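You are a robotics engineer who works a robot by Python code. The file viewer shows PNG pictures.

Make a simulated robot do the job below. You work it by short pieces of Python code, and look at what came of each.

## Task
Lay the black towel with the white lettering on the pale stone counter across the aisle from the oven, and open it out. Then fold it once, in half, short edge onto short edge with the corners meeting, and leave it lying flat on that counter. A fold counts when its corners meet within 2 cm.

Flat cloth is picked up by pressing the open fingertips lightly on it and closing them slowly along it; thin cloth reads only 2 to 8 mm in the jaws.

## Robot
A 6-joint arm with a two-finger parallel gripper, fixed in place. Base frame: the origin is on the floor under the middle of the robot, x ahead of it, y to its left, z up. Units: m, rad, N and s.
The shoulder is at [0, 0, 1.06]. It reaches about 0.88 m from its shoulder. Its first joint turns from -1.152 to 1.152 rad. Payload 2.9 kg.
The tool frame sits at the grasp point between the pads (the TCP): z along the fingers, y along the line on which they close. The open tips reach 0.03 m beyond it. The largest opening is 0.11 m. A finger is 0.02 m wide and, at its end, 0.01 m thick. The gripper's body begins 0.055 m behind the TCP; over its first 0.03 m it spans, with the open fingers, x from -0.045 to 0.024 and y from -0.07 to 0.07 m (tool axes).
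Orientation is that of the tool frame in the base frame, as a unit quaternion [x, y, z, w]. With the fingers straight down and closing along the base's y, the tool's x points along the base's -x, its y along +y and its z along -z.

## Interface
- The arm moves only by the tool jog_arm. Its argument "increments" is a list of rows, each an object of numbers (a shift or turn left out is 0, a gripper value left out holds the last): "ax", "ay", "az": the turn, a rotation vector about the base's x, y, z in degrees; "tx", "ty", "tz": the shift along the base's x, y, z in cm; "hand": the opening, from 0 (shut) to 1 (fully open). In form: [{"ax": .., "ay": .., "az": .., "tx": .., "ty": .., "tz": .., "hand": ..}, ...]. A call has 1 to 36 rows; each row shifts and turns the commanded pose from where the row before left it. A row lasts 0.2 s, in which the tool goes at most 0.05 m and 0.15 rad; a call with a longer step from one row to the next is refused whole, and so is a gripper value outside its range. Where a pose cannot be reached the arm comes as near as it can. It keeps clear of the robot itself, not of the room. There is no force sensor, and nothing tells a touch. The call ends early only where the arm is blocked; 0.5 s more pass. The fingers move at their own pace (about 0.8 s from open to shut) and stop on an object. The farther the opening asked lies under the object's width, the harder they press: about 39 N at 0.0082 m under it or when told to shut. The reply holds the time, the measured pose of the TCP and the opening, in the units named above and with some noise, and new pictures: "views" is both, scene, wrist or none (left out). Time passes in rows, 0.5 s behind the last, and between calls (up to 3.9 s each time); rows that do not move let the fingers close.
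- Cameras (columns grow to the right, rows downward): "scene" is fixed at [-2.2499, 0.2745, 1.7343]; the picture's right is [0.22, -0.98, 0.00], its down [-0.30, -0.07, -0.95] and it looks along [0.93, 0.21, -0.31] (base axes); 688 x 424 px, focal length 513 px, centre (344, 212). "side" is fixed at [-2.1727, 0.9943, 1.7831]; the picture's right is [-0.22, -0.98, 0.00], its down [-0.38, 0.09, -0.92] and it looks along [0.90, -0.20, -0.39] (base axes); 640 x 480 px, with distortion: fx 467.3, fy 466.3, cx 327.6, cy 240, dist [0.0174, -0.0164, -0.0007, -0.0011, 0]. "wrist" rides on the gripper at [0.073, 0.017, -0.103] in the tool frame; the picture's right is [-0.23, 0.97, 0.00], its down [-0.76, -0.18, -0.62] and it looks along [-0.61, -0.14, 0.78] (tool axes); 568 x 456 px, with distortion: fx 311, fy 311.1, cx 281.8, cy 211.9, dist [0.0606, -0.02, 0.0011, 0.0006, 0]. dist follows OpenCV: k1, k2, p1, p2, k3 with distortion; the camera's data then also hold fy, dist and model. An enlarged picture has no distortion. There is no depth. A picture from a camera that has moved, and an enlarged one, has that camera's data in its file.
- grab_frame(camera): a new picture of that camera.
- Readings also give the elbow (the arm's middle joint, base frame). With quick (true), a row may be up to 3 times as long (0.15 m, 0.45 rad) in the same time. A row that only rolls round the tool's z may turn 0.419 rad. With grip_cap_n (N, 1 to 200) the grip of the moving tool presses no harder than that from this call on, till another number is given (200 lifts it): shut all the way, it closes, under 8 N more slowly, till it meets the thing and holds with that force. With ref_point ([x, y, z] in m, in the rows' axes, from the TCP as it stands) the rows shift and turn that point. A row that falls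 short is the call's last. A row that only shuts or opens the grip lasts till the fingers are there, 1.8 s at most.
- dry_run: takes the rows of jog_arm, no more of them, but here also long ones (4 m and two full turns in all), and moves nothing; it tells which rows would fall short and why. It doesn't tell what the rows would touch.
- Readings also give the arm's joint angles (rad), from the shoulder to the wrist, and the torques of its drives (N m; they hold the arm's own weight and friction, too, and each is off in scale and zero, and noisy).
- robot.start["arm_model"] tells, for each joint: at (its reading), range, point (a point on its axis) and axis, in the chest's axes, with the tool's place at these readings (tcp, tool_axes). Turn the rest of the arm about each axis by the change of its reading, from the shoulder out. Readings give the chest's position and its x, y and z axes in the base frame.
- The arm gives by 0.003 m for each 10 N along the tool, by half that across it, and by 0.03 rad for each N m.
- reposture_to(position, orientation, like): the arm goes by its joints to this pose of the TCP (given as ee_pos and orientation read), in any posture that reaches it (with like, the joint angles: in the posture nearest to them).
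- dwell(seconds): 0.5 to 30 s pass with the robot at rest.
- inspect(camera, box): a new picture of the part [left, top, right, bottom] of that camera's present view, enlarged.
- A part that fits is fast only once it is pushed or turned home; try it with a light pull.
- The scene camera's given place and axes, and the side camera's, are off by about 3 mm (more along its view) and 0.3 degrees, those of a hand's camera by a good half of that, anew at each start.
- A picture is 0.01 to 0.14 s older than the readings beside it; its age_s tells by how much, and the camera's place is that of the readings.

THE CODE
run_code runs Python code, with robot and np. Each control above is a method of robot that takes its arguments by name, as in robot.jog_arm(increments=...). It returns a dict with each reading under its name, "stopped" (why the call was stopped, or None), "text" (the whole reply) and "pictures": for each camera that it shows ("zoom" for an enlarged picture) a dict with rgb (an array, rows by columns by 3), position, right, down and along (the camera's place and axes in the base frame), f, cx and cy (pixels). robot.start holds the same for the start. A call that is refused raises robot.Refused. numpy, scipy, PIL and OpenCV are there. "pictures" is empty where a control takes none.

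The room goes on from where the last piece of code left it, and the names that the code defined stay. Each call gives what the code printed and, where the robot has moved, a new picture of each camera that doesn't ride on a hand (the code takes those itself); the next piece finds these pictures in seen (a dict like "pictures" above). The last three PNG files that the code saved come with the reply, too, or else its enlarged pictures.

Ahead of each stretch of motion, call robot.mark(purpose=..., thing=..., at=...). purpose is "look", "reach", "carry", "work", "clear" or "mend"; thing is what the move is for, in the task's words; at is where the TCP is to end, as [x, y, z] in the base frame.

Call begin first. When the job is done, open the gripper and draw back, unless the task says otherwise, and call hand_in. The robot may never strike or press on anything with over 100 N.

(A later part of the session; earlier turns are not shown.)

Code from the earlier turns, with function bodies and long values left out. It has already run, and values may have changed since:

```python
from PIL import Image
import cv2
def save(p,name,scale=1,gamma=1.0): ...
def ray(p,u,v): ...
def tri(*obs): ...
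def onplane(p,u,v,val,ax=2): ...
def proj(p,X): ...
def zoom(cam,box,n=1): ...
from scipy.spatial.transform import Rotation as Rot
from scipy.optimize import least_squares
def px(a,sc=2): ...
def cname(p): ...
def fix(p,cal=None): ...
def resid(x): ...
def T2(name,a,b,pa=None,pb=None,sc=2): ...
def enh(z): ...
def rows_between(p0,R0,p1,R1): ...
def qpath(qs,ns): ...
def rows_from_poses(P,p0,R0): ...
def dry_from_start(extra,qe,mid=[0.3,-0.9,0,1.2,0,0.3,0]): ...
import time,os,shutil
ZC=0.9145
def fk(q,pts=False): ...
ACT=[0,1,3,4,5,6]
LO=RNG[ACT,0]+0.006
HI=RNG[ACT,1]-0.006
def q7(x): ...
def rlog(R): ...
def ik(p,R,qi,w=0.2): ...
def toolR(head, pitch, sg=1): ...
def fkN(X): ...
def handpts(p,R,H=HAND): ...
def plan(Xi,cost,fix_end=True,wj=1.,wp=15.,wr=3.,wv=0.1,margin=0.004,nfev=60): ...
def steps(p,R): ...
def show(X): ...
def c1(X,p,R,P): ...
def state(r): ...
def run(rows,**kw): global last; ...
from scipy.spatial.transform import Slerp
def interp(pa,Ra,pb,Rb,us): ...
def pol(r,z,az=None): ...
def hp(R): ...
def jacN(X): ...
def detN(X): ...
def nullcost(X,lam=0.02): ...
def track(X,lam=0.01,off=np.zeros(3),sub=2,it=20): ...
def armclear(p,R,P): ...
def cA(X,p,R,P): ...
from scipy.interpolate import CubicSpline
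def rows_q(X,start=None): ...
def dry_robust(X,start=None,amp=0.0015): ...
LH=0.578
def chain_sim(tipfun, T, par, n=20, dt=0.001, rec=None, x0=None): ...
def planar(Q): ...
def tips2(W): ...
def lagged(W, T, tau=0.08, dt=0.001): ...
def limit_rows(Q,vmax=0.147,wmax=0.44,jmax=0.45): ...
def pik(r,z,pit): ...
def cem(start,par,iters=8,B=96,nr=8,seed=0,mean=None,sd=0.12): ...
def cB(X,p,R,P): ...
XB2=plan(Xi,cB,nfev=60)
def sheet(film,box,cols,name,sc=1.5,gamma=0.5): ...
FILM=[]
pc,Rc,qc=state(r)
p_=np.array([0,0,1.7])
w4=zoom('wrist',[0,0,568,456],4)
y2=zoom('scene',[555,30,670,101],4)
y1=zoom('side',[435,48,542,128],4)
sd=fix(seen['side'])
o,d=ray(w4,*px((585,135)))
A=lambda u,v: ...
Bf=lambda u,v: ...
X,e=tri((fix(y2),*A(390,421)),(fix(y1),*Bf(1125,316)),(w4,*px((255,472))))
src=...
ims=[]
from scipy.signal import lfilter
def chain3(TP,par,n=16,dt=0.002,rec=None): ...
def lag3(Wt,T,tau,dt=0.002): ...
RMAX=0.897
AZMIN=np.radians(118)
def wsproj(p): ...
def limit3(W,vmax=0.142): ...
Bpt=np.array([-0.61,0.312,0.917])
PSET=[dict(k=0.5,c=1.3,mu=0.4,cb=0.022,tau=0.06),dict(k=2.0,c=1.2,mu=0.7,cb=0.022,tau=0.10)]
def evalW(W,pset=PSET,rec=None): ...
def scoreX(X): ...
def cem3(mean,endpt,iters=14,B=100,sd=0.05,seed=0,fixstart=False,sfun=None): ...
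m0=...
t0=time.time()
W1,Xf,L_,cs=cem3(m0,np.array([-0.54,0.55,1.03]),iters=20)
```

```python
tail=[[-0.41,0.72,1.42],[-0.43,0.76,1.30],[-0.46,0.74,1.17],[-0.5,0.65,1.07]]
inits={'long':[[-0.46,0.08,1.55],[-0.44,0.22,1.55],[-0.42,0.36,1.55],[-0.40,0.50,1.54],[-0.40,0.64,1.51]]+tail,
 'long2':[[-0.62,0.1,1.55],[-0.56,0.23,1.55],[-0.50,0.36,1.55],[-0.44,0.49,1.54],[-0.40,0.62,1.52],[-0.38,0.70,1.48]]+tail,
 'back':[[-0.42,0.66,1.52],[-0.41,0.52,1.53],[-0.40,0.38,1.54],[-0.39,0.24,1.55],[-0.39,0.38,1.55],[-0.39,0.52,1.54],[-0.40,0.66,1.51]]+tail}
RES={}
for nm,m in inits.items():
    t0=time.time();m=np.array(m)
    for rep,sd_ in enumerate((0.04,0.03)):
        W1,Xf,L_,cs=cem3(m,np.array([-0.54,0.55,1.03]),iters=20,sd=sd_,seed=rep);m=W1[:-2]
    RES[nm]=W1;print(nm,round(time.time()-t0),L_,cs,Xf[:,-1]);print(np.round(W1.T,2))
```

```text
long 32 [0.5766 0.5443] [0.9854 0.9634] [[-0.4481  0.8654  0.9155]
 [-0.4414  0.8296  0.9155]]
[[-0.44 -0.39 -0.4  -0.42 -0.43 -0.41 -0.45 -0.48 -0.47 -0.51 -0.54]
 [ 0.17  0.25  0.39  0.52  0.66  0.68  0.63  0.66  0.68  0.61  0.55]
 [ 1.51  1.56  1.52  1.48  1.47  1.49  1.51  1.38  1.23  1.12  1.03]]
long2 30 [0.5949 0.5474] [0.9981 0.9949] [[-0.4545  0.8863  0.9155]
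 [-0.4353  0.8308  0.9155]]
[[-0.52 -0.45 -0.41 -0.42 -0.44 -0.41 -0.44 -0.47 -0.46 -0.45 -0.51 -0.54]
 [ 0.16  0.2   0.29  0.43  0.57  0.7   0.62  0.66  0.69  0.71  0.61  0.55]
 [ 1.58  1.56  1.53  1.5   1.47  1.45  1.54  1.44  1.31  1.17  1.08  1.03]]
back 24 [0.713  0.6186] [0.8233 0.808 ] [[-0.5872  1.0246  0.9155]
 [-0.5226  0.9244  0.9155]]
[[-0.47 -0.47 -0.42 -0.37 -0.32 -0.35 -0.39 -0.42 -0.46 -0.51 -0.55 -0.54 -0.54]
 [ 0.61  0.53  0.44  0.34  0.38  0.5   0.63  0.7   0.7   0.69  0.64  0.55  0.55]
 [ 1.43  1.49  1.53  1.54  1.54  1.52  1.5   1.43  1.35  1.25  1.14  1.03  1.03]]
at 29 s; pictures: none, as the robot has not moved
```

```python
def armpts(T):
    # rough arm from tips (tool radial): returns (...,K,3)
    r=np.hypot(T[...,0],T[...,1]);u=T[...,:2]/r[...,None];z=T[...,2]-1.06
    d=np.hypot(r,z);el=np.arctan2(z,r);pit=el*np.clip((d-0.72)/0.17,0.3,1)
    wr=r-0.231*np.cos(pit);wz=z-0.231*np.sin(pit);dw=np.minimum(np.hypot(wr,wz),0.68)
    a=np.arctan2(wz,wr)-np.arccos(np.clip((0.368**2+dw**2-0.314**2)/(2*0.368*dw),-1,1));a=np.maximum(a,0.19)
    er,ez=0.368*np.cos(a),0.368*np.sin(a)
    RZ=[(0*er,0*ez-0.15),(0*er,0*ez),(er*.33,ez*.33),(er*.66,ez*.66),(er,ez),(er*.67+wr*.33,ez*.67+wz*.33)]
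    return np.stack([np.concatenate([u*a[...,None],(b+1.06)[...,None]],-1) for a,b in RZ],-2)
MAST=np.array([[-0.04,0.23,0.95],[-0.04,0.23,1.1],[-0.02,0.36,1.11],[0,0.49,1.11],[0,0.49,1.3]])
def evalS(W,pset):
    X,out=evalW(W,pset,rec=25);O=np.stack(out)  # t,B,n,3
    ap=armpts(O[:,:,0]);ap=np.concatenate([ap,np.broadcast_to(MAST,ap.shape[:2]+MAST.shape)],2)
    d=np.linalg.norm(O[:,:,6::2,None]-ap[:,:,None],axis=-1).min((0,2,3)).reshape(len(pset),len(W))
    # early touch of the counter before the throw
    sc,L,cs=scoreX(X);sc=sc-np.maximum(L-0.66,0)*0.8-1.5*np.maximum(0.16-d,0)-0.03*np.linalg.norm(np.diff(W,2,1),axis=-1).sum(1)
    return sc,L,cs,d,X
def cem4(mean,endpt,iters=14,B=100,sd=0.05,seed=0,fixstart=False,pset=PSET,ev=None):
    rg=np.random.default_rng(seed);sdv=sd
    for it in range(iters):
        nz=rg.normal(size=(B//2,)+mean.shape);nz=(nz+np.roll(nz,1,1)*0.6+np.roll(nz,-1,1)*0.6)/1.3;nz=np.concatenate([nz,-nz]);nz[0]=0
        if fixstart: nz[:,0]=0
        W=limit3(np.concatenate([mean+nz*sdv,np.tile(endpt,(B,2,1))],1));sc,L,cs,d,X=(ev or evalS)(W,pset);m=sc.mean(0)
        o=np.argsort(-m)[:B//7];E=W[o,:len(mean)];mean=mean+1.3*(E.mean(0)-mean) if it<iters-3 else E.mean(0);sdv*=0.93
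        if fixstart: mean[0]=E[0,0]
    b=o[0];return W[b],dict(sc=m[b],L=L[:,b],cs=cs[:,b],d=d[:,b],A=X[:,b,-1,:2])
EP=np.array([-0.54,0.55,1.03])
inits={'back':RES['back'][:-2],
 'back2':[[-0.50,0.55,1.53],[-0.50,0.45,1.53],[-0.49,0.32,1.54],[-0.47,0.20,1.55],[-0.44,0.25,1.55],[-0.42,0.39,1.55],[-0.41,0.53,1.53],[-0.41,0.66,1.49]]+tail,
 'back3':[[-0.46,0.40,1.58],[-0.47,0.28,1.58],[-0.48,0.16,1.58],[-0.46,0.22,1.57],[-0.43,0.36,1.56],[-0.41,0.50,1.54],[-0.40,0.64,1.50]]+tail}
for nm,m in inits.items():
    t0=time.time();W1,info=cem4(np.array(m),EP,iters=35,sd=0.035)
    RES[nm+'c']=W1;print(nm,round(time.time()-t0),info);print(np.round(W1.T,2))
```

```text
back 24 {'sc': np.float64(0.6233756206173536), 'L': array([0.6732, 0.6503]), 'cs': array([0.9983, 0.9933]), 'd': array([0.1541, 0.1803]), 'A': array([[-0.5444,  0.982 ],
       [-0.4518,  0.9427]], dtype=float32)}
[[-0.45 -0.44 -0.45 -0.44 -0.36 -0.36 -0.38 -0.42 -0.47 -0.52 -0.51 -0.53 -0.54]
 [ 0.57  0.52  0.44  0.34  0.39  0.5   0.64  0.7   0.66  0.65  0.6   0.56  0.55]
 [ 1.4   1.46  1.51  1.55  1.51  1.44  1.42  1.42  1.44  1.34  1.22  1.08  1.03]]
back2 24 {'sc': np.float64(0.5664857646964792), 'L': array([0.6323, 0.5764]), 'cs': array([0.9823, 0.966 ]), 'd': array([0.1687, 0.1751]), 'A': array([[-0.4493,  0.9235],
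       [-0.4398,  0.8627]], dtype=float32)}
[[-0.48 -0.49 -0.48 -0.48 -0.44 -0.43 -0.44 -0.44 -0.42 -0.45 -0.48 -0.48 -0.52 -0.54]
 [ 0.56  0.46  0.35  0.21  0.26  0.4   0.54  0.68  0.66  0.66  0.69  0.68  0.6   0.55]
 [ 1.5   1.51  1.5   1.51  1.53  1.52  1.49  1.45  1.5   1.48  1.35  1.21  1.1   1.03]]
back3 22 {'sc': np.float64(0.551302448153007), 'L': array([0.5947, 0.5836]), 'cs': array([0.9983, 0.986 ]), 'd': array([0.1684, 0.1782]), 'A': array([[-0.5395,  0.9025],
       [-0.4333,  0.8682]], dtype=float32)}
[[-0.41 -0.46 -0.52 -0.49 -0.4  -0.35 -0.37 -0.45 -0.49 -0.49 -0.46 -0.5  -0.54]
 [ 0.43  0.32  0.2   0.21  0.31  0.43  0.57  0.66  0.64  0.67  0.65  0.59  0.55]
 [ 1.59  1.58  1.6   1.6   1.58  1.54  1.52  1.46  1.46  1.38  1.24  1.12  1.03]]
at 29 s; pictures: none, as the robot has not moved
```

```python
def evalS(W,pset):
    X,out=evalW(W,pset,rec=15);O=np.stack(out)
    ap=armpts(O[::2,:,0]);ap=np.concatenate([ap,np.broadcast_to(MAST,ap.shape[:2]+MAST.shape)],2)
    d=np.linalg.norm(O[::2,:,6::2,None]-ap[:,:,None],axis=-1).min((0,2,3)).reshape(len(pset),len(W))
    near=(O[...,0]<-0.28)&(O[...,1]>0.22)
    n0=int((W.shape[1]-7)*0.2/0.03)
    low=np.where(near,ZC+0.02-O[...,2],0)[:n0].max((0,2)).reshape(len(pset),len(W))
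    pen=np.where(near,ZC-0.002-O[...,2],0).max((0,2)).reshape(len(pset),len(W))
    sc,L,cs=scoreX(X);sc=sc-np.maximum(L-0.66,0)*0.8-1.5*np.maximum(0.16-d,0)-0.04*np.linalg.norm(np.diff(W,2,1),axis=-1).sum(1)-3*np.maximum(low,0)-5*np.maximum(pen,0)
    return sc,L,cs,d,X
b=RES['backc'][:-2].copy();b[:,2]+=np.array([.12,.06,.03,0,0,.04,.04,.03,0,0,0])
inits={'two':b,'three':np.vstack([[[-0.46,0.25,1.56],[-0.45,0.38,1.55],[-0.45,0.51,1.53]],b])}
for nm,m in inits.items():
    t0=time.time();W1,info=cem4(np.array(m),EP,iters=50,sd=0.035)
    RES[nm]=W1;print(nm,round(time.time()-t0),info);print(np.round(W1.T,2))
```

```text
two 34 {'sc': np.float64(0.5822093248501476), 'L': array([0.6635, 0.5964]), 'cs': array([0.9855, 0.9878]), 'd': array([0.1611, 0.1673]), 'A': array([[-0.4625,  0.9589],
       [-0.4401,  0.8837]], dtype=float32)}
[[-0.42 -0.44 -0.45 -0.45 -0.4  -0.41 -0.44 -0.43 -0.43 -0.45 -0.48 -0.51 -0.53]
 [ 0.64  0.54  0.41  0.27  0.3   0.43  0.57  0.7   0.63  0.67  0.71  0.64  0.57]
 [ 1.52  1.58  1.58  1.58  1.55  1.5   1.45  1.42  1.53  1.45  1.31  1.19  1.07]]
three 50 {'sc': np.float64(0.5731762784624955), 'L': array([0.6676, 0.5887]), 'cs': array([0.9922, 0.994 ]), 'd': array([0.1609, 0.1695]), 'A': array([[-0.457 ,  0.9619],
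       [-0.4402,  0.8756]], dtype=float32)}
[[-0.47 -0.48 -0.46 -0.43 -0.43 -0.44 -0.44 -0.39 -0.41 -0.44 -0.43 -0.43 -0.46 -0.49 -0.51 -0.53]
 [ 0.35  0.39  0.47  0.55  0.53  0.43  0.3   0.31  0.44  0.57  0.7   0.64  0.66  0.7   0.64  0.57]
 [ 1.52  1.56  1.59  1.59  1.6   1.6   1.59  1.59  1.53  1.49  1.42  1.52  1.46  1.32  1.2   1.07]]
at 29 s; pictures: none, as the robot has not moved
```

```python
PSET=[dict(k=0.2,c=1.2,mu=0.4,cb=0.022,tau=0.05),dict(k=0.6,c=1.25,mu=0.8,cb=0.022,tau=0.11)]
def scoreX(X):
    A=X[...,-1,:];d=A[...,:2]-Bpt[:2];L=np.linalg.norm(d,axis=-1);e=X[...,-1,:2]-X[...,-5,:2]
    cs=(e*d).sum(-1)/L/(4*LH/16)
    return L-0.2*(1-cs)-2*np.maximum(A[...,0]+0.425,0)-5*np.maximum(ZC-0.005-X[...,2].min(-1),0),L,cs
tail=[[-0.40,0.70,1.44],[-0.42,0.74,1.33],[-0.45,0.73,1.2],[-0.5,0.65,1.09]]
inits={'one':[[-0.33,0.27,1.6],[-0.35,0.41,1.58],[-0.38,0.55,1.54],[-0.40,0.68,1.48]]+tail,
 'one2':[[-0.33,0.27,1.65],[-0.35,0.40,1.6],[-0.38,0.53,1.54],[-0.40,0.66,1.48],[-0.42,0.63,1.53]]+tail,
 'one3':[[-0.40,0.15,1.62],[-0.35,0.27,1.6],[-0.35,0.41,1.56],[-0.38,0.55,1.51],[-0.40,0.68,1.47],[-0.42,0.63,1.53]]+tail,
 'two':RES['two'][:-2]}
for nm,m in inits.items():
    t0=time.time();W1,info=cem4(np.array(m),EP,iters=45,sd=0.03,pset=PSET)
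    RES[nm]=W1;print(nm,round(time.time()-t0),info);print(np.round(W1.T,2))
```

```text
one 38 {'sc': np.float64(0.5862155502881724), 'L': array([0.637 , 0.5865]), 'cs': array([0.9977, 0.9974]), 'd': array([0.1613, 0.1637]), 'A': array([[-0.4407,  0.9261],
       [-0.4253,  0.8686]], dtype=float32)}
[[-0.37 -0.37 -0.39 -0.4  -0.43 -0.45 -0.45 -0.47 -0.52 -0.54]
 [ 0.3   0.42  0.56  0.68  0.65  0.66  0.7   0.65  0.59  0.55]
 [ 1.65  1.59  1.55  1.48  1.51  1.46  1.33  1.22  1.1   1.03]]
one2 38 {'sc': np.float64(0.5714196957502986), 'L': array([0.6314, 0.5769]), 'cs': array([0.997 , 0.9981]), 'd': array([0.1593, 0.1626]), 'A': array([[-0.4497,  0.9227],
       [-0.4246,  0.8583]], dtype=float32)}
[[-0.36 -0.36 -0.38 -0.39 -0.43 -0.46 -0.45 -0.44 -0.49 -0.53 -0.54]
 [ 0.29  0.42  0.56  0.68  0.63  0.66  0.7   0.72  0.65  0.57  0.55]
 [ 1.66  1.6   1.57  1.5   1.53  1.45  1.32  1.21  1.15  1.05  1.03]]
one3 34 {'sc': np.float64(0.5679620760865608), 'L': array([0.6386, 0.5771]), 'cs': array([0.9874, 0.9787]), 'd': array([0.1608, 0.1619]), 'A': array([[-0.4331,  0.9256],
       [-0.4226,  0.8578]], dtype=float32)}
[[-0.43 -0.38 -0.39 -0.41 -0.4  -0.4  -0.42 -0.44 -0.45 -0.49 -0.53 -0.54]
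 [ 0.18  0.27  0.4   0.54  0.67  0.64  0.69  0.73  0.75  0.69  0.58  0.55]
 [ 1.64  1.64  1.58  1.55  1.5   1.54  1.44  1.31  1.18  1.12  1.05  1.03]]
two 39 {'sc': np.float64(0.6198211850229927), 'L': array([0.7017, 0.6537]), 'cs': array([0.9924, 0.9607]), 'd': array([0.1633, 0.1698]), 'A': array([[-0.4442,  0.9939],
       [-0.4259,  0.9392]], dtype=float32)}
[[-0.4  -0.42 -0.45 -0.46 -0.42 -0.41 -0.42 -0.43 -0.39 -0.44 -0.47 -0.5  -0.53]
 [ 0.66  0.57  0.43  0.3   0.24  0.38  0.52  0.66  0.67  0.68  0.72  0.65  0.58]
 [ 1.52  1.61  1.61  1.59  1.54  1.52  1.49  1.48  1.51  1.44  1.31  1.2   1.08]]
at 29 s; pictures: none, as the robot has not moved
```

```python
def facing(R):
    z=R[:,:,2];x=R[:,:,0];t=np.array([0,0,-1.])
    w=x-((x@t)/(1+z@t))[:,None]*(z+t)
    return np.degrees(np.unwrap(np.arctan2(-w[:,0],w[:,1])))
def wrap(a): return (a+180)%360-180
def plan_free(Xi,cost,nfev=80,margin=0.004):
    n=len(Xi)
    def f(x):
        X=x.reshape(n,6);return cost(X,*fkN(X))
    lo=np.tile(LO+margin,n);hi=np.tile(HI-margin,n)
    return least_squares(f,np.clip(np.ravel(Xi),lo+1e-6,hi-1e-6),bounds=(lo,hi),max_nfev=nfev).x.reshape(n,6)
TF=np.array([[-0.37,0.29,1.65],[-0.372,0.42,1.595],[-0.385,0.555,1.55],[-0.40,0.675,1.485],[-0.425,0.66,1.50],[-0.445,0.665,1.45],[-0.46,0.68,1.325],[-0.49,0.62,1.215],[-0.53,0.525,1.13],[-0.565,0.435,1.07],[-0.587,0.375,1.035]])
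FF=np.array([100,100,100,99,98,96,93,88,84,81,79.])
def cF(X,p,R,P):
    tips=p+0.03*R[:,:,2];dp,dr=steps(p,R);h,t=hp(R);d=detN(X);dX=np.diff(X,axis=0)
    Xm=0.5*(X[1:]+X[:-1]);dm=detN(Xm)
    return np.r_[40*(tips-TF).ravel(),0.03*wrap(facing(R)-FF),200*np.maximum(dp-0.146,0),30*np.maximum(dr-0.42,0),10*np.maximum(np.abs(dX)-0.33,0).ravel(),0.5*dX.ravel(),0.5*np.diff(X,2,0).ravel(),
       0.5*np.maximum(3.0-d,0),0.5*np.maximum(3.0-dm,0),0.03*np.maximum(t-25,0),0.004*wrap(h-FF),10*np.maximum(0.42-X[:,2],0),10*np.maximum(X[:,0]-1.08,0),10*np.maximum(np.abs(X[:,3])-1.3,0),10*np.maximum(-1.44-X[:,1],0)]
best=[]
for q5 in (-0.8,0.6):
    Xi=np.array([[0.6+0.05*min(i,8-i),-0.9-0.05*i,0.9-0.04*i,q5*(1 if i<2 or i>7 else 0.3),-1.0,-1.57] for i in range(len(TF))])
    XF=plan_free(Xi,cF);c=np.sum(cF(XF,*fkN(XF))**2);print(q5,c);show(XF);print(np.round(detN(XF),1),np.round(facing(fkN(XF)[1])));best.append((c,XF))
```

```text
-0.8 1.0064250182765224
 0 [ 0.49 -1.1   1.37 -0.74 -1.32 -1.68] [-0.349  0.273  1.636] hd 141 pitch 26 xtilt 35 step 0.000 0.000 maxx -0.211
 1 [ 0.7  -1.22  1.29 -0.61 -1.22 -1.73] [-0.355  0.398  1.585] hd 128 pitch 20 xtilt 27 step 0.135 0.376 maxx -0.223
 2 [ 0.84 -1.26  0.96 -0.43 -0.93 -1.67] [-0.373  0.531  1.543] hd 117 pitch 17 xtilt 18 step 0.141 0.302 maxx -0.259
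 3 [ 0.97 -1.3   0.63 -0.2  -0.59 -1.48] [-0.386  0.645  1.474] hd 114 pitch 17 xtilt 14 step 0.134 0.093 maxx -0.278
 4 [ 0.95 -1.23  0.49 -0.16 -0.49 -1.37] [-0.411  0.634  1.489] hd 117 pitch 19 xtilt 18 step 0.032 0.111 maxx -0.296
 5 [ 0.92 -1.22  0.45 -0.21 -0.64 -1.34] [-0.431  0.639  1.445] hd 118 pitch 9 xtilt 21 step 0.048 0.195 maxx -0.315
 6 [ 0.9  -1.28  0.43 -0.32 -0.92 -1.36] [-0.446  0.653  1.331] hd 117 pitch -13 xtilt 24 step 0.116 0.372 maxx -0.338
 7 [ 0.81 -1.32  0.42 -0.56 -1.25 -1.39] [-0.478  0.6    1.233] hd 122 pitch -35 xtilt 27 step 0.116 0.420 maxx -0.374
 8 [ 0.73 -1.36  0.42 -0.73 -1.58 -1.36] [-0.517  0.514  1.154] hd 139 pitch -54 xtilt 29 step 0.123 0.420 maxx -0.415
 9 [ 0.65 -1.42  0.42 -0.85 -1.79 -1.3 ] [-0.553  0.432  1.097] hd 165 pitch -64 xtilt 26 step 0.106 0.309 maxx -0.454
10 [ 0.58 -1.46  0.41 -0.94 -1.89 -1.26] [-0.576  0.377  1.065] hd -174 pitch -66 xtilt 23 step 0.068 0.172 maxx -0.479
[ 4.2  8.7 19.1 21.1 16.1 13.1  9.9  7.3  4.7  3.1  3. ] [101.  99.  98. 100.  99.  96.  93.  88.  84.  81.  79.]
0.6 0.959951913122658
 0 [ 0.79 -1.15  1.43  0.5  -1.32 -0.28] [-0.349  0.274  1.636] hd 143 pitch 29 xtilt 36 step 0.000 0.000 maxx -0.212
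 1 [ 0.95 -1.25  1.32  0.45 -1.24 -0.49] [-0.353  0.4    1.585] hd 134 pitch 21 xtilt 31 step 0.136 0.274 maxx -0.215
 2 [ 1.06 -1.28  0.99  0.33 -0.95 -0.72] [-0.368  0.535  1.543] hd 131 pitch 17 xtilt 28 step 0.142 0.127 maxx -0.233
 3 [ 1.08 -1.31  0.66  0.14 -0.61 -0.95] [-0.381  0.647  1.473] hd 125 pitch 17 xtilt 27 step 0.132 0.109 maxx -0.251
 4 [ 1.04 -1.23  0.51  0.11 -0.5  -0.98] [-0.407  0.636  1.489] hd 127 pitch 19 xtilt 27 step 0.033 0.047 maxx -0.276
 5 [ 1.03 -1.23  0.47  0.17 -0.65 -0.87] [-0.426  0.642  1.445] hd 129 pitch 9 xtilt 32 step 0.048 0.203 maxx -0.293
 6 [ 1.05 -1.29  0.45  0.31 -0.93 -0.68] [-0.44   0.656  1.331] hd 131 pitch -12 xtilt 38 step 0.116 0.384 maxx -0.312
 7 [ 0.99 -1.31  0.42  0.54 -1.26 -0.36] [-0.473  0.603  1.233] hd 135 pitch -35 xtilt 36 step 0.117 0.418 maxx -0.357
 8 [ 0.83 -1.36  0.42  0.71 -1.59 -0.03] [-0.518  0.512  1.154] hd 131 pitch -54 xtilt 25 step 0.128 0.341 maxx -0.422
 9 [ 0.67 -1.42  0.42  0.85 -1.8   0.28] [-0.559  0.424  1.097] hd 119 pitch -64 xtilt 15 step 0.113 0.200 maxx -0.479
10 [ 0.55 -1.46  0.41  0.95 -1.9   0.5 ] [-0.583  0.364  1.065] hd 108 pitch -66 xtilt 11 step 0.073 0.092 maxx -0.511
[ 3.   7.3 18.6 21.6 16.8 13.9 10.5  6.9  4.2  3.   3. ] [101. 100. 101.  97.  98.  96.  92.  88.  84.  82.  80.]
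at 29 s; pictures: none, as the robot has not moved
```

```python
XF=best[1][1]
def frameF(z,F):
    z=np.array(z,float);z/=np.linalg.norm(z);Rd=toolR(F,-89.99999,1);t=np.array([0,0,-1.]);ax=np.cross(t,z);s_=np.linalg.norm(ax)
    return (Rot.from_rotvec(ax/max(s_,1e-12)*np.arctan2(s_,t@z)).as_matrix())@Rd
def init_hang(C,p,R,side=-1,T=2.0):
    F=np.radians(facing(R[None])[0]);f=np.array([np.cos(F),np.sin(F),0]);w=np.array([-np.sin(F),np.cos(F),0]);tip=p+0.03*R[:,2]
    u,v=C.uv.T;k=np.interp(v,[0,0.1,0.6],[10,22,8])
    C.X=tip+np.outer(np.sin(k*u)/k,w)+np.outer(side*((1-np.cos(k*u))/k-k*0.0015),f)+np.outer(-(v-0.014),[0,0,1]);C.V[:]=0
    R0_=toolR(np.degrees(F),-89.9,1);C.X[C.pin]=tip-0.03*R0_[:,2]+C.local(C.pin)@R0_.T
    Rs=Slerp([0,1],Rot.from_matrix([R0_,R]))(np.linspace(0,1,4)).as_matrix()
    C.run([tip-0.03*r_[:,2] for r_ in Rs],list(Rs),extra=T,c=6,floor=False)
CL=[[[-1.1,.281,ZC],[-.334,.281,ZC],[-.334,1.049,ZC],[-1.1,1.049,ZC]]]
def strip(C,out,idx,F=95):
    f=np.array([np.cos(np.radians(F)),np.sin(np.radians(F)),0])
    return np.vstack([np.hstack([C.draw(out[i],f,(0,0,1),np.array([-.45,.62,1.28]),190,(170,170),CL) for i in idx]),np.hstack([C.draw(out[i],(0,1,0),(-1,0,0),np.array([-.48,.62,1.]),190,(170,90),CL) for i in idx])])
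p,R,_=fkN(XF)
Rend=frameF([0.0,0.0,-1],78);pend=Bpt+[0.003,0.012,0.03]
tailP=interp(p[-1],R[-1],pend,Rend,[0.25,0.5,0.75,1.0])
PP=list(p)+[a for a,b in tailP];RR=list(R)+[b for a,b in tailP]
ims=[];tops=[];t0=time.time()
for kw,tau in [(dict(cb=0.02,mu=0.4,k=0.2),0.05),(dict(cb=0.02,mu=0.8,k=0.6),0.11),(dict(cb=0.025,mu=0.6,k=0.3),0.08)]:
    C=Cloth(nx=11,ny=31,shear=0.02,comp=0.02,c=1.2,**kw);C.pin=C.pin[[0,3]];init_hang(C,p[0],R[0])
    out=C.run(PP,RR,tau=tau,extra=0.6);ims.append(strip(C,out,[0,5,8,10,12,14,17,20,24]))
    o2=C.run([pend],[Rend],held=False,extra=0.8);print(time.time()-t0,C.cover(),C.X[[0,10,-11,-1]])
    tops.append(np.hstack([C.draw(x,(0,1,0),(-1,0,0),np.array([-.52,.62,1.]),900,(700,330),CL) for x in (out[-1],o2[-1])]))
Image.fromarray(np.vstack(ims)).save('a.png');Image.fromarray(np.vstack(tops)).save('b.png')
```

```text
27.606122255325317 0.846255964981522 [[-0.5334  0.3854  0.9445]
 [-0.6221  0.4135  0.9398]
 [-0.3496  0.8447  0.9155]
 [-0.5288  0.8959  0.9155]]
54.04628872871399 0.8655950629686772 [[-0.5845  0.3501  0.922 ]
 [-0.61    0.3568  0.9155]
 [-0.3418  0.8485  0.9155]
 [-0.5167  0.838   0.9155]]
78.58845567703247 0.9474005238419863 [[-0.5536  0.3438  0.9194]
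 [-0.622   0.3669  0.9194]
 [-0.3368  0.8422  0.9155]
 [-0.515   0.8985  0.9155]]
at 29 s; pictures: a.png, b.png
```

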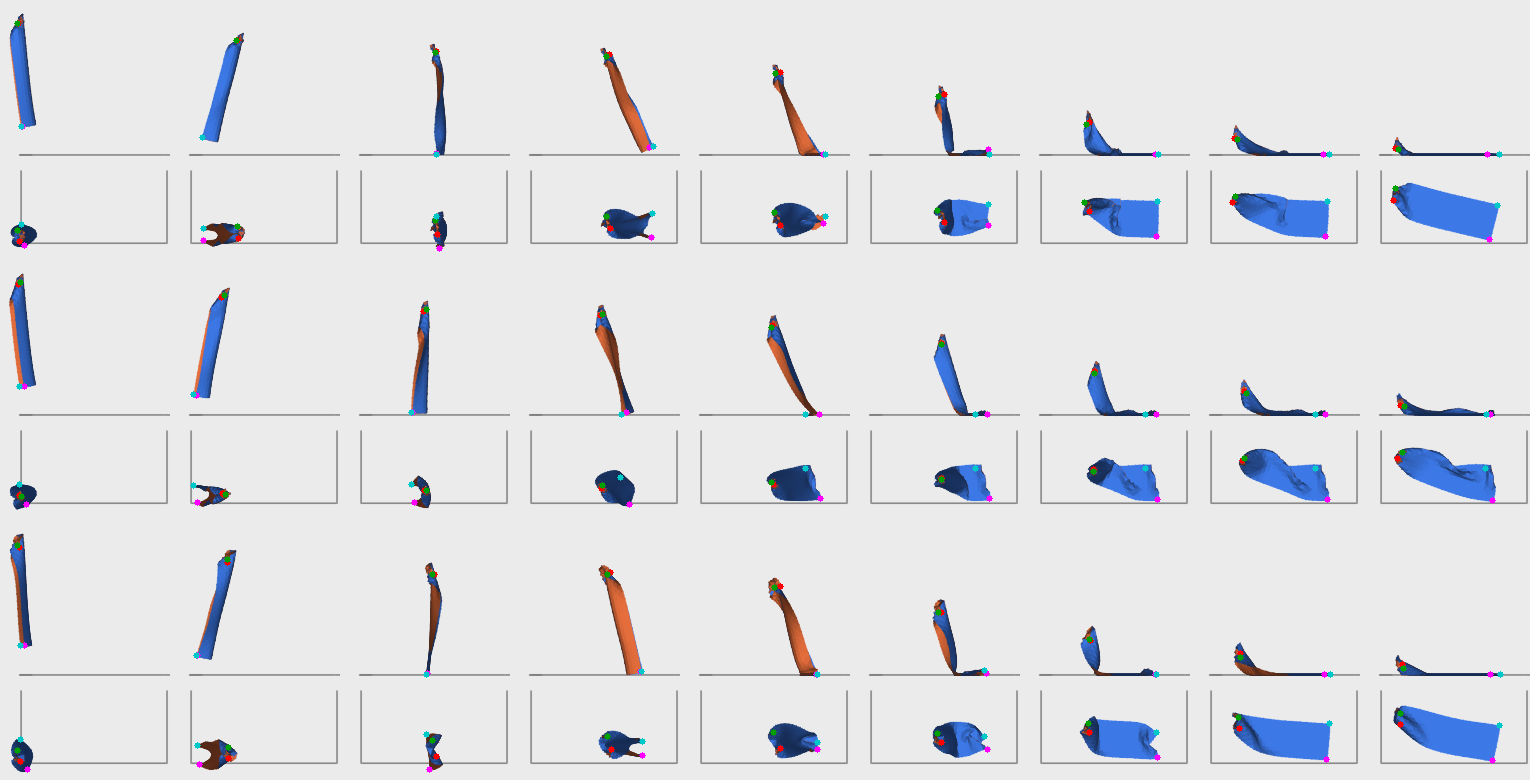

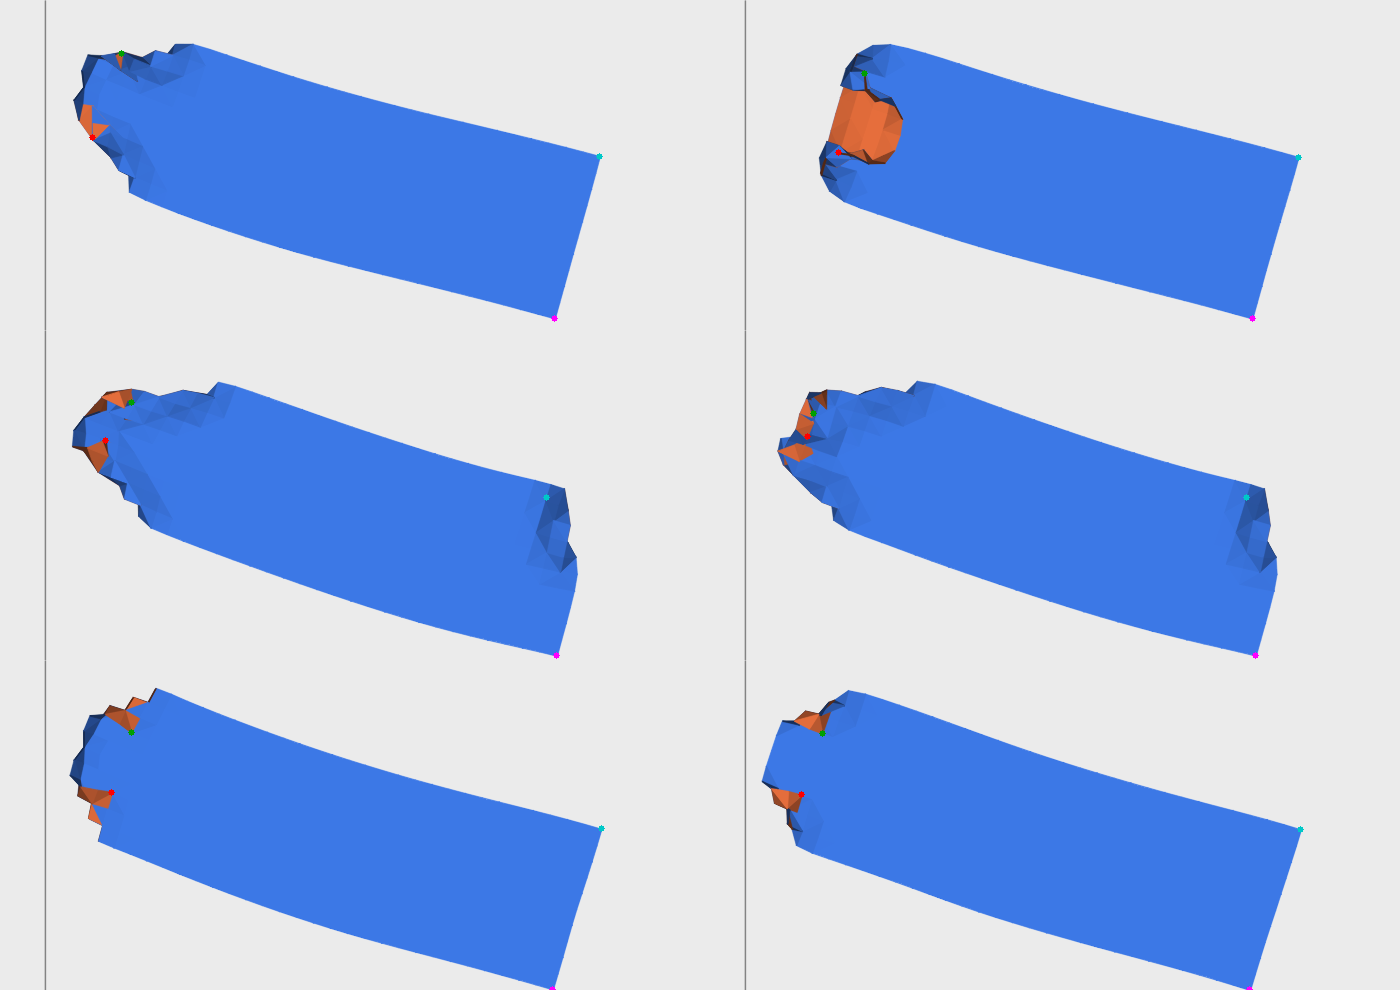

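```python
y2=zoom('scene',[530,25,670,200],2);y1=zoom('side',[440,45,530,190],2)
f_=lambda u,v:((u+.5)/2.5-.5+170,(v+.5)/2.5-.5)
X,e=tri((fix(y2),*f_(632,1005)),(fix(y1),*f_(288,1120)));print('bottom corner',X,e,X-(pc+0.03*Rc[:,2]))
X,e=tri((fix(y2),*f_(800,995)),(fix(y1),*f_(417,1087)));print('bottom far',X,e,X-(pc+0.03*Rc[:,2]))
def evalS(W,pset):
    X,out=evalW(W,pset,rec=15);O=np.stack(out)
    ap=armpts(O[::2,:,0]);ap=np.concatenate([ap,np.broadcast_to(MAST,ap.shape[:2]+MAST.shape)],2)
    d=np.linalg.norm(O[::2,:,6::2,None]-ap[:,:,None],axis=-1).min((0,2,3)).reshape(len(pset),len(W))
    tail_=O[:,:,-1];tmax=np.argmax(tail_[...,1]>np.minimum(tail_[...,1].max(0)-0.06,0.86),axis=0)
    before=np.arange(len(O))[:,None]<tmax[None]
    low=np.where(before,ZC+0.022-O[...,2].min(-1),0).max(0).reshape(len(pset),len(W))
    sc,L,cs=scoreX(X);sc=sc-np.maximum(L-0.66,0)*0.8-1.5*np.maximum(0.15-d,0)-0.05*np.linalg.norm(np.diff(W,2,1),axis=-1).sum(1)-2*np.maximum(low,0)
    return sc,L,cs,low,X
m=RES['one'][:-2].copy();m[:,2]+=0.015
W1,info=cem4(m,EP,iters=60,sd=0.02,pset=PSET);RES['oneb']=W1;print(info);print(np.round(W1.T,3))
```

```text
bottom corner [-0.1769 -0.1913  1.1648] [0.0004841918767912861, 0.000484191876791468] [-0.0433  0.0254 -0.5512]
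bottom far [-0.1319 -0.3014  1.1658] [0.00013830765141399222, 0.00013830765141383488] [ 0.0017 -0.0848 -0.5502]
{'sc': np.float64(0.5726790986332485), 'L': array([0.6269, 0.5779]), 'cs': array([0.9919, 0.9884]), 'd': array([0., 0.], dtype=float32), 'A': array([[-0.443 ,  0.9163],
       [-0.4247,  0.8594]], dtype=float32)}
[[-0.355 -0.35  -0.374 -0.392 -0.404 -0.441 -0.452 -0.481 -0.521 -0.54 ]
 [ 0.279  0.409  0.543  0.671  0.657  0.659  0.688  0.629  0.576  0.55 ]
 [ 1.661  1.605  1.566  1.507  1.517  1.48   1.343  1.218  1.092  1.03 ]]
at 29 s; pictures: 226_zoom.png, 227_zoom.png, 228_zoom.png
```

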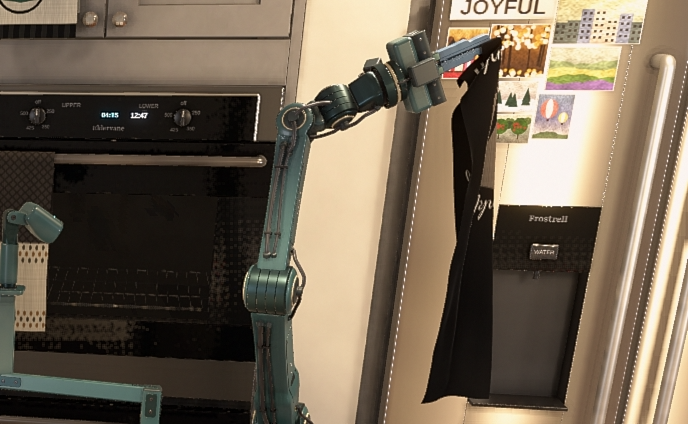

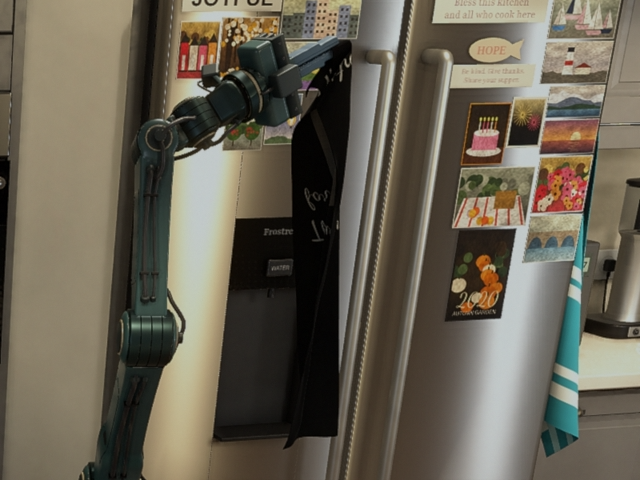

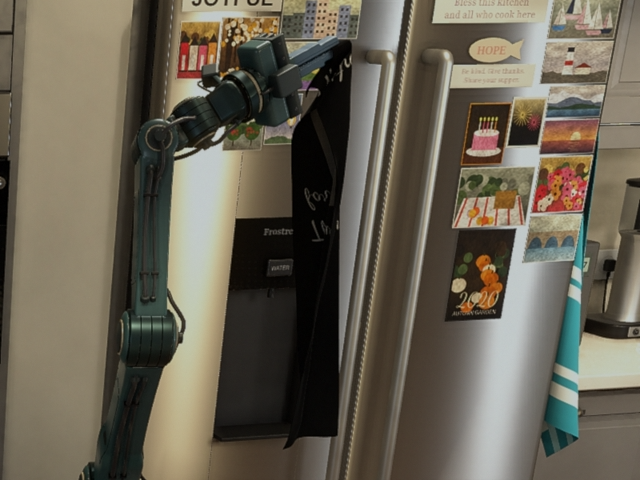

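```python
TF=np.array([[-0.357,0.283,1.655],[-0.358,0.413,1.598],[-0.377,0.548,1.556],[-0.395,0.673,1.494],[-0.41,0.66,1.505],[-0.44,0.662,1.465],[-0.453,0.685,1.333],[-0.485,0.625,1.217],[-0.525,0.53,1.13],[-0.562,0.44,1.07],[-0.585,0.38,1.035]])
XF=plan_free(XF,cF);show(XF);print(np.round(detN(XF),1))
p,R,_=fkN(XF);tailP=interp(p[-1],R[-1],pend,Rend,[0.25,0.5,0.75,1.0])
PP=list(p)+[a for a,b in tailP];RR=list(R)+[b for a,b in tailP]
ims=[];tops=[];t0=time.time()
for kw,tau in [(dict(cb=0.018,mu=0.4,k=0.2,shear=0.3,comp=0.003),0.05),(dict(cb=0.018,mu=0.8,k=0.5,shear=0.3,comp=0.003),0.11),(dict(cb=0.019,mu=0.6,k=0.0,shear=0.1,comp=0.01),0.08)]:
    C=Cloth(nx=11,ny=31,c=1.2,selfc=False,L=0.585,**kw);C.pin=C.pin[[0,3]];init_hang(C,p[0],R[0]);print(C.X[[-11,-6,-1]]-(p[0]+0.03*R[0][:,2]))
    out=C.run(PP,RR,tau=tau,extra=0.6);ims.append(strip(C,out,[0,5,8,10,12,14,17,20,24]))
    o2=C.run([pend],[Rend],held=False,extra=0.8);print(time.time()-t0,C.cover())
    tops.append(np.hstack([C.draw(x,(0,1,0),(-1,0,0),np.array([-.52,.62,1.]),900,(700,330),CL) for x in (out[-1],o2[-1])]))
Image.fromarray(np.vstack(ims)).save('a.png');Image.fromarray(np.vstack(tops)).save('b.png')
```

```text
0 [ 0.83 -1.1   1.42  0.67 -1.34 -0.12] [-0.336  0.267  1.641] hd 142 pitch 28 xtilt 35 step 0.000 0.000 maxx -0.199
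 1 [ 0.99 -1.22  1.33  0.58 -1.27 -0.37] [-0.339  0.393  1.588] hd 133 pitch 20 xtilt 31 step 0.137 0.279 maxx -0.202
 2 [ 1.08 -1.26  1.    0.4  -0.96 -0.64] [-0.36   0.529  1.549] hd 132 pitch 17 xtilt 28 step 0.143 0.090 maxx -0.224
 3 [ 1.08 -1.3   0.66  0.14 -0.62 -0.95] [-0.376  0.644  1.481] hd 125 pitch 17 xtilt 27 step 0.134 0.129 maxx -0.246
 4 [ 1.05 -1.24  0.55  0.1  -0.55 -1.  ] [-0.394  0.637  1.495] hd 125 pitch 19 xtilt 26 step 0.024 0.031 maxx -0.264
 5 [ 1.03 -1.23  0.48  0.15 -0.64 -0.9 ] [-0.422  0.638  1.459] hd 128 pitch 11 xtilt 31 step 0.046 0.175 maxx -0.289
 6 [ 1.05 -1.28  0.44  0.28 -0.92 -0.71] [-0.433  0.66   1.338] hd 130 pitch -12 xtilt 38 step 0.124 0.406 maxx -0.305
 7 [ 1.   -1.31  0.42  0.53 -1.25 -0.38] [-0.469  0.608  1.235] hd 134 pitch -35 xtilt 36 step 0.121 0.420 maxx -0.353
 8 [ 0.84 -1.36  0.42  0.7  -1.58 -0.05] [-0.514  0.517  1.154] hd 131 pitch -54 xtilt 25 step 0.129 0.347 maxx -0.418
 9 [ 0.68 -1.42  0.42  0.84 -1.79  0.26] [-0.556  0.429  1.097] hd 119 pitch -64 xtilt 15 step 0.113 0.199 maxx -0.476
10 [ 0.56 -1.46  0.41  0.94 -1.89  0.49] [-0.581  0.369  1.065] hd 109 pitch -66 xtilt 11 step 0.073 0.091 maxx -0.508
[ 3.   6.3 18.1 21.5 17.9 14.2  9.9  6.9  4.2  3.   3. ]
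[[ 0.0336  0.0278 -0.5797]
 [ 0.0229 -0.0556 -0.5658]
 [-0.0463 -0.0073 -0.5797]]
8.901814460754395 0.6263887880328226
[[ 0.0336  0.0277 -0.5797]
 [ 0.0228 -0.0557 -0.5658]
 [-0.0463 -0.0072 -0.5797]]
16.546308994293213 0.5458935444049089
[[ 0.0494  0.0141 -0.5763]
 [-0.0224  0.0628 -0.5661]
 [-0.0531 -0.0184 -0.5764]]
25.799431085586548 0.7191834289448842
at 29 s; pictures: a.png, b.png
```

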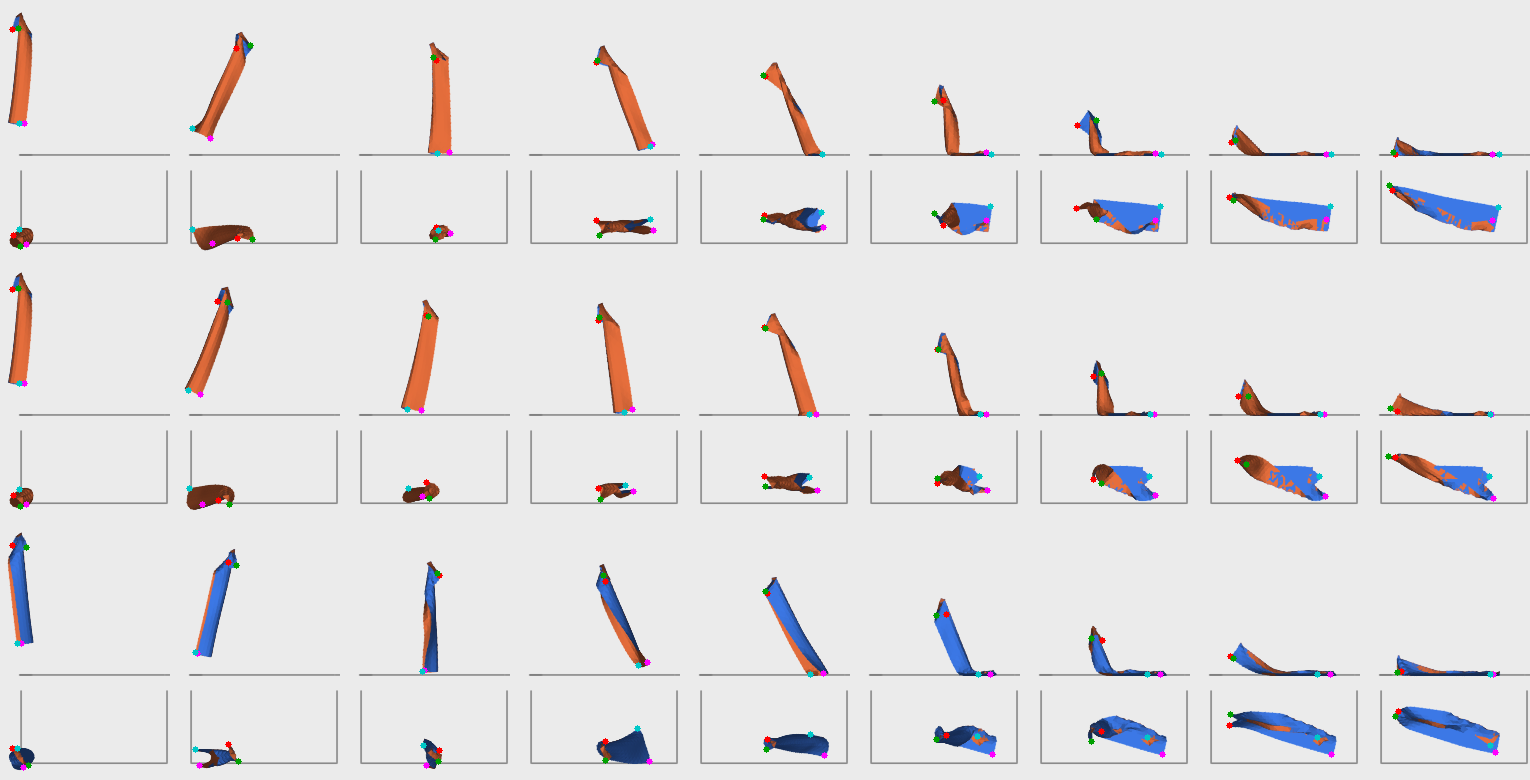

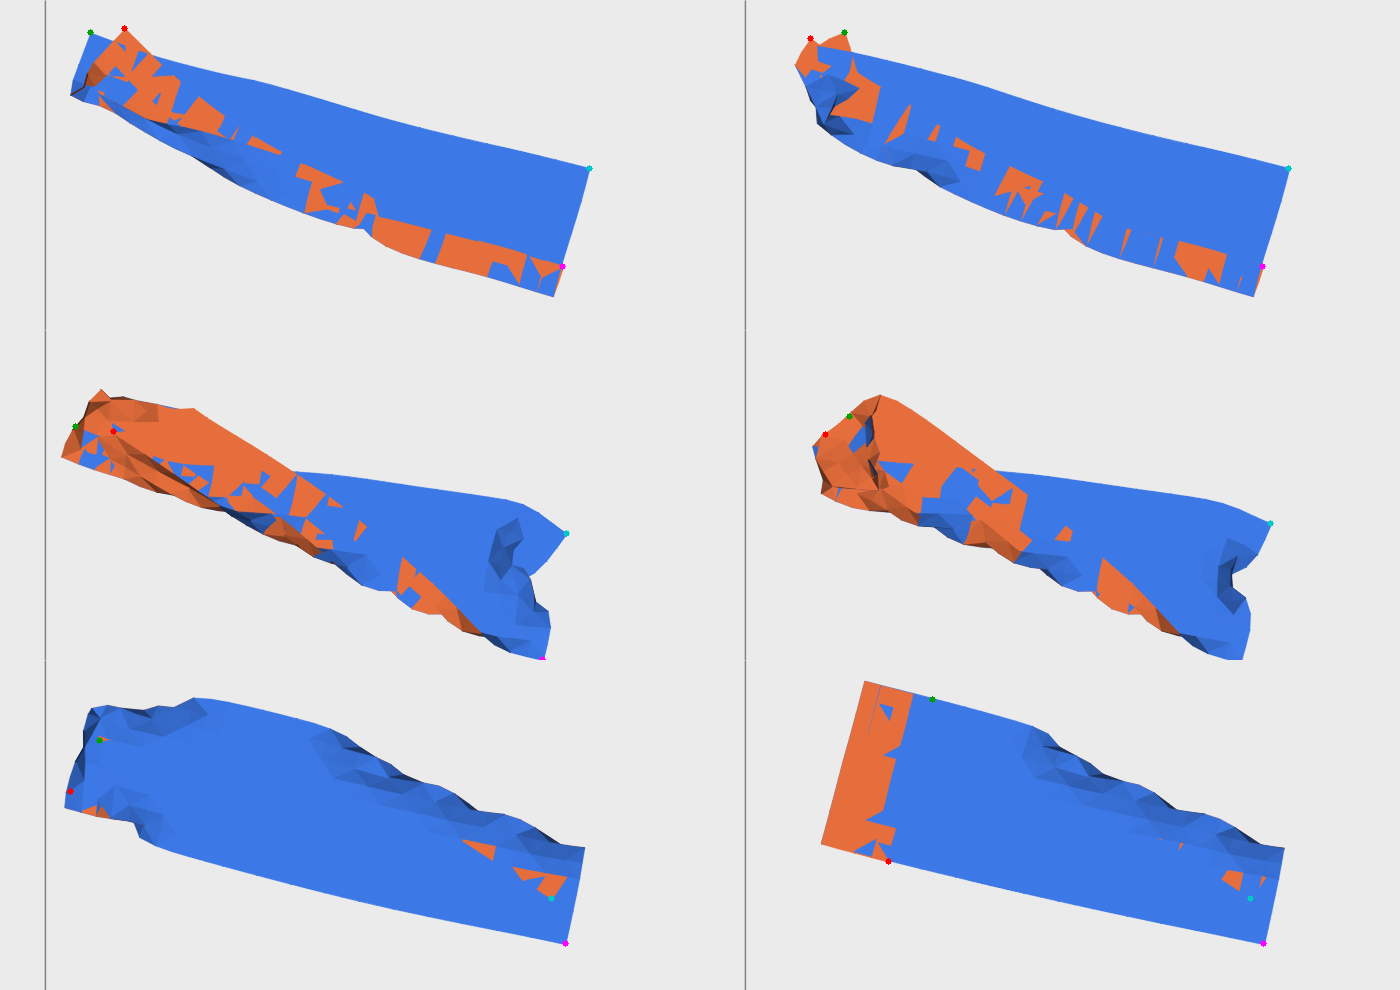

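```python
xs=XB2[13].copy()
def cC(X,p,R,P):
    dp,dr=steps(p,R);h,t=hp(R);d=detN(X);n=np.arange(len(X));F=facing(R)
    return np.r_[200*np.maximum(dp-0.047,0),80*np.maximum(dr-0.144,0),4*dp,1.5*dr,0.05*np.maximum(t-29,0),0.5*np.maximum(np.interp(n,[0,len(X)-4,len(X)-1],[4,4,3])-d,0),
        2*np.maximum(0.55-X[:,2],0),np.diff(X,1,0).ravel()*0.5,5*np.maximum(np.abs(X[:,3])-1.35,0),5*np.maximum(np.abs(X[:,0])-1.0,0),
        15*np.maximum(0.16-armclear(p,R,P),0).ravel(),10*np.maximum(np.hypot(p[:,0],p[:,1])-0.47,0),0.5*R[:,2,0]]
u=np.linspace(0,1,25)[:,None];u=3*u**2-2*u**3
XC=plan(xs+(XF[0]-xs)*u,cC,nfev=60);show(XC);print(np.round(detN(XC),1));print(np.round(armclear(*fkN(XC)).min(1),2))
rwC,eC=rows_q(XC[1:]);print(robot.dry_run(increments=rwC)['text'])
rwF,eF=rows_q(XF[1:],eC);print(robot.dry_run(increments=rwC+rwF)['text'])
```

```text
0 [ 0.28 -0.75  1.15  1.02  0.16  0.54] [-0.135 -0.191  1.704] hd -84 pitch 25 xtilt 0 step 0.000 0.000 maxx -0.051
 1 [ 0.32 -0.75  1.16  1.02  0.15  0.54] [-0.14  -0.186  1.704] hd -86 pitch 25 xtilt 0 step 0.007 0.042 maxx -0.052
 2 [ 0.38 -0.76  1.18  1.01  0.14  0.55] [-0.15  -0.178  1.703] hd -90 pitch 25 xtilt 0 step 0.012 0.068 maxx -0.055
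 3 [ 0.45 -0.76  1.19  1.01  0.12  0.55] [-0.162 -0.167  1.703] hd -94 pitch 25 xtilt -0 step 0.016 0.083 maxx -0.060
 4 [ 0.52 -0.77  1.21  1.01  0.1   0.55] [-0.176 -0.154  1.702] hd -100 pitch 26 xtilt -0 step 0.019 0.092 maxx -0.067
 5 [ 0.6  -0.78  1.23  1.01  0.07  0.54] [-0.191 -0.138  1.7  ] hd -105 pitch 26 xtilt -0 step 0.022 0.097 maxx -0.075
 6 [ 0.67 -0.79  1.24  1.02  0.04  0.53] [-0.207 -0.121  1.699] hd -111 pitch 27 xtilt -0 step 0.024 0.100 maxx -0.085
 7 [ 0.73 -0.8   1.25  1.03  0.01  0.51] [-0.222 -0.101  1.697] hd -117 pitch 27 xtilt -0 step 0.025 0.102 maxx -0.096
 8 [ 0.79 -0.81  1.26  1.04 -0.03  0.49] [-0.238 -0.081  1.695] hd -122 pitch 28 xtilt -0 step 0.026 0.103 maxx -0.109
 9 [ 0.84 -0.82  1.27  1.06 -0.07  0.47] [-0.253 -0.059  1.693] hd -128 pitch 28 xtilt -0 step 0.027 0.103 maxx -0.122
10 [ 0.88 -0.84  1.27  1.08 -0.12  0.44] [-0.268 -0.036  1.69 ] hd -135 pitch 28 xtilt 0 step 0.027 0.103 maxx -0.136
11 [ 0.92 -0.85  1.28  1.1  -0.17  0.4 ] [-0.281 -0.012  1.687] hd -141 pitch 29 xtilt 1 step 0.028 0.103 maxx -0.150
12 [ 0.94 -0.86  1.28  1.12 -0.23  0.37] [-0.294  0.013  1.684] hd -147 pitch 29 xtilt 1 step 0.028 0.102 maxx -0.165
13 [ 0.96 -0.88  1.28  1.14 -0.3   0.33] [-0.306  0.038  1.681] hd -153 pitch 29 xtilt 2 step 0.028 0.102 maxx -0.178
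14 [ 0.98 -0.89  1.28  1.16 -0.38  0.3 ] [-0.317  0.064  1.678] hd -159 pitch 29 xtilt 3 step 0.028 0.101 maxx -0.186
15 [ 0.98 -0.91  1.27  1.17 -0.46  0.26] [-0.327  0.09   1.675] hd -165 pitch 29 xtilt 4 step 0.028 0.101 maxx -0.194
16 [ 0.98 -0.92  1.27  1.18 -0.55  0.23] [-0.336  0.116  1.672] hd -172 pitch 29 xtilt 5 step 0.028 0.100 maxx -0.201
17 [ 0.97 -0.94  1.27  1.18 -0.65  0.2 ] [-0.343  0.142  1.668] hd -178 pitch 29 xtilt 7 step 0.027 0.100 maxx -0.209
18 [ 0.96 -0.96  1.28  1.17 -0.75  0.17] [-0.348  0.167  1.665] hd 175 pitch 29 xtilt 10 step 0.026 0.101 maxx -0.216
19 [ 0.94 -0.98  1.29  1.14 -0.87  0.14] [-0.352  0.19   1.661] hd 168 pitch 29 xtilt 13 step 0.024 0.102 maxx -0.216
20 [ 0.92 -1.01  1.31  1.08 -0.98  0.1 ] [-0.353  0.212  1.658] hd 162 pitch 30 xtilt 17 step 0.022 0.105 maxx -0.215
21 [ 0.89 -1.04  1.34  0.99 -1.1   0.05] [-0.352  0.232  1.653] hd 155 pitch 30 xtilt 22 step 0.020 0.107 maxx -0.213
22 [ 0.86 -1.07  1.37  0.88 -1.2  -0.01] [-0.347  0.248  1.649] hd 149 pitch 30 xtilt 27 step 0.017 0.104 maxx -0.208
23 [ 0.84 -1.09  1.4   0.76 -1.28 -0.08] [-0.341  0.26   1.644] hd 145 pitch 29 xtilt 32 step 0.014 0.092 maxx -0.203
24 [ 0.83 -1.1   1.42  0.67 -1.34 -0.12] [-0.336  0.267  1.641] hd 142 pitch 28 xtilt 35 step 0.009 0.063 maxx -0.199
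[13.7 13.7 13.6 13.7 13.8 14.  14.3 14.6 15.  15.4 15.8 16.2 16.6 16.8 17.  17.  16.8 16.3 15.6 14.4 12.7 10.4  7.7  4.9  3. ]
[0.25 0.25 0.25 0.25 0.25 0.25 0.25 0.25 0.25 0.25 0.26 0.26 0.26 0.26 0.25 0.25 0.24 0.23 0.22 0.21 0.2  0.19 0.17 0.16 0.15]
every row is in reach
every row is in reach
at 29 s; pictures: scene, side
```

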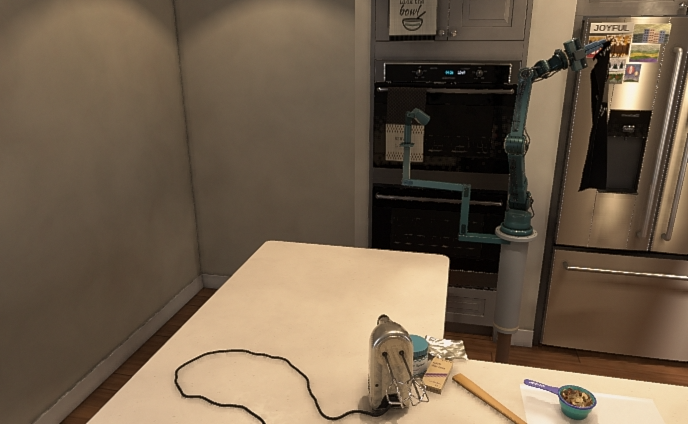

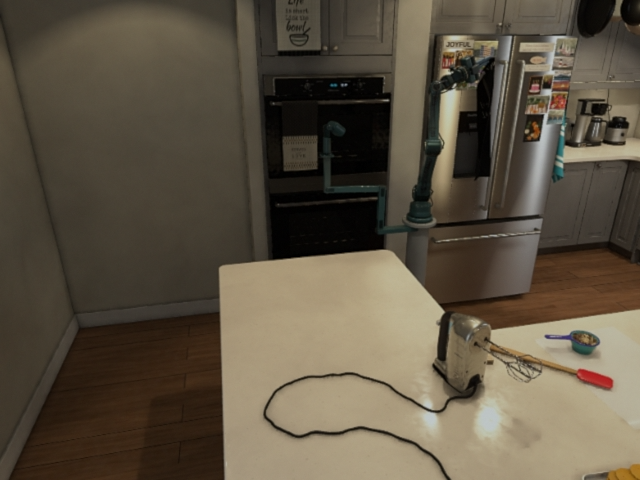

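```python
u=np.linspace(0,24,21)[1:];spC=CubicSpline(np.arange(25),XC)
rwC,eC=rows_q(spC(u));p,R,_=fkN(np.vstack([XC[:1],spC(u)]));print([x.max() for x in steps(p,R)])
robot.mark(purpose='carry',thing='black towel with the white lettering',at=[float(v) for v in eC[0]])
r=run(rwC,views='side');CMD=eC
FILM=[(0,r['pictures']['side'])]
for i in range(17): FILM.append((i+1,robot.grab_frame(camera='side')['pictures']['side']))
pc,Rc,qc=state(r);print(pc-CMD[0],np.degrees(rlog(Rc@CMD[1].T)),qc[ACT]-XF[0])
sheet(FILM,[350,60,450,260],9,'a.png',1.6,0.45)
y2=zoom('scene',[400,35,520,250],3);y1=zoom('side',[350,60,450,250],3)
def big(z,sl,sc=2.2,g=0.38): return (255*(cv2.resize(z['rgb'][:,sl],None,fx=sc,fy=sc,interpolation=cv2.INTER_CUBIC).clip(0,255)/255)**g).astype(np.uint8)
def hcat(*ims):
    H=max(i.shape[0] for i in ims);return np.hstack([np.pad(i,((0,H-i.shape[0]),(0,0),(0,0))) for i in ims])
Image.fromarray(hcat(big(y2,slice(220,470),2.5),big(y1,slice(200,450),2.5))).save('b.png')
```

```text
[np.float64(0.03385133392118023), np.float64(0.12718050199231748)]
Traceback (most recent call last):
  File "code48", line 5, in <module>
    r=run(rwC,views='side');CMD=eC
  File "code16", line 7, in run
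    r=robot.jog_arm(increments=rows,**kw);last=r;LOG.append((rows,kw,{k:v for k,v in r.items() if k!='pictures'}));print(r['text']);return r
Refused: views must be both, scene, wrist or none
at 29 s; pictures: none, as the robot has not moved
```

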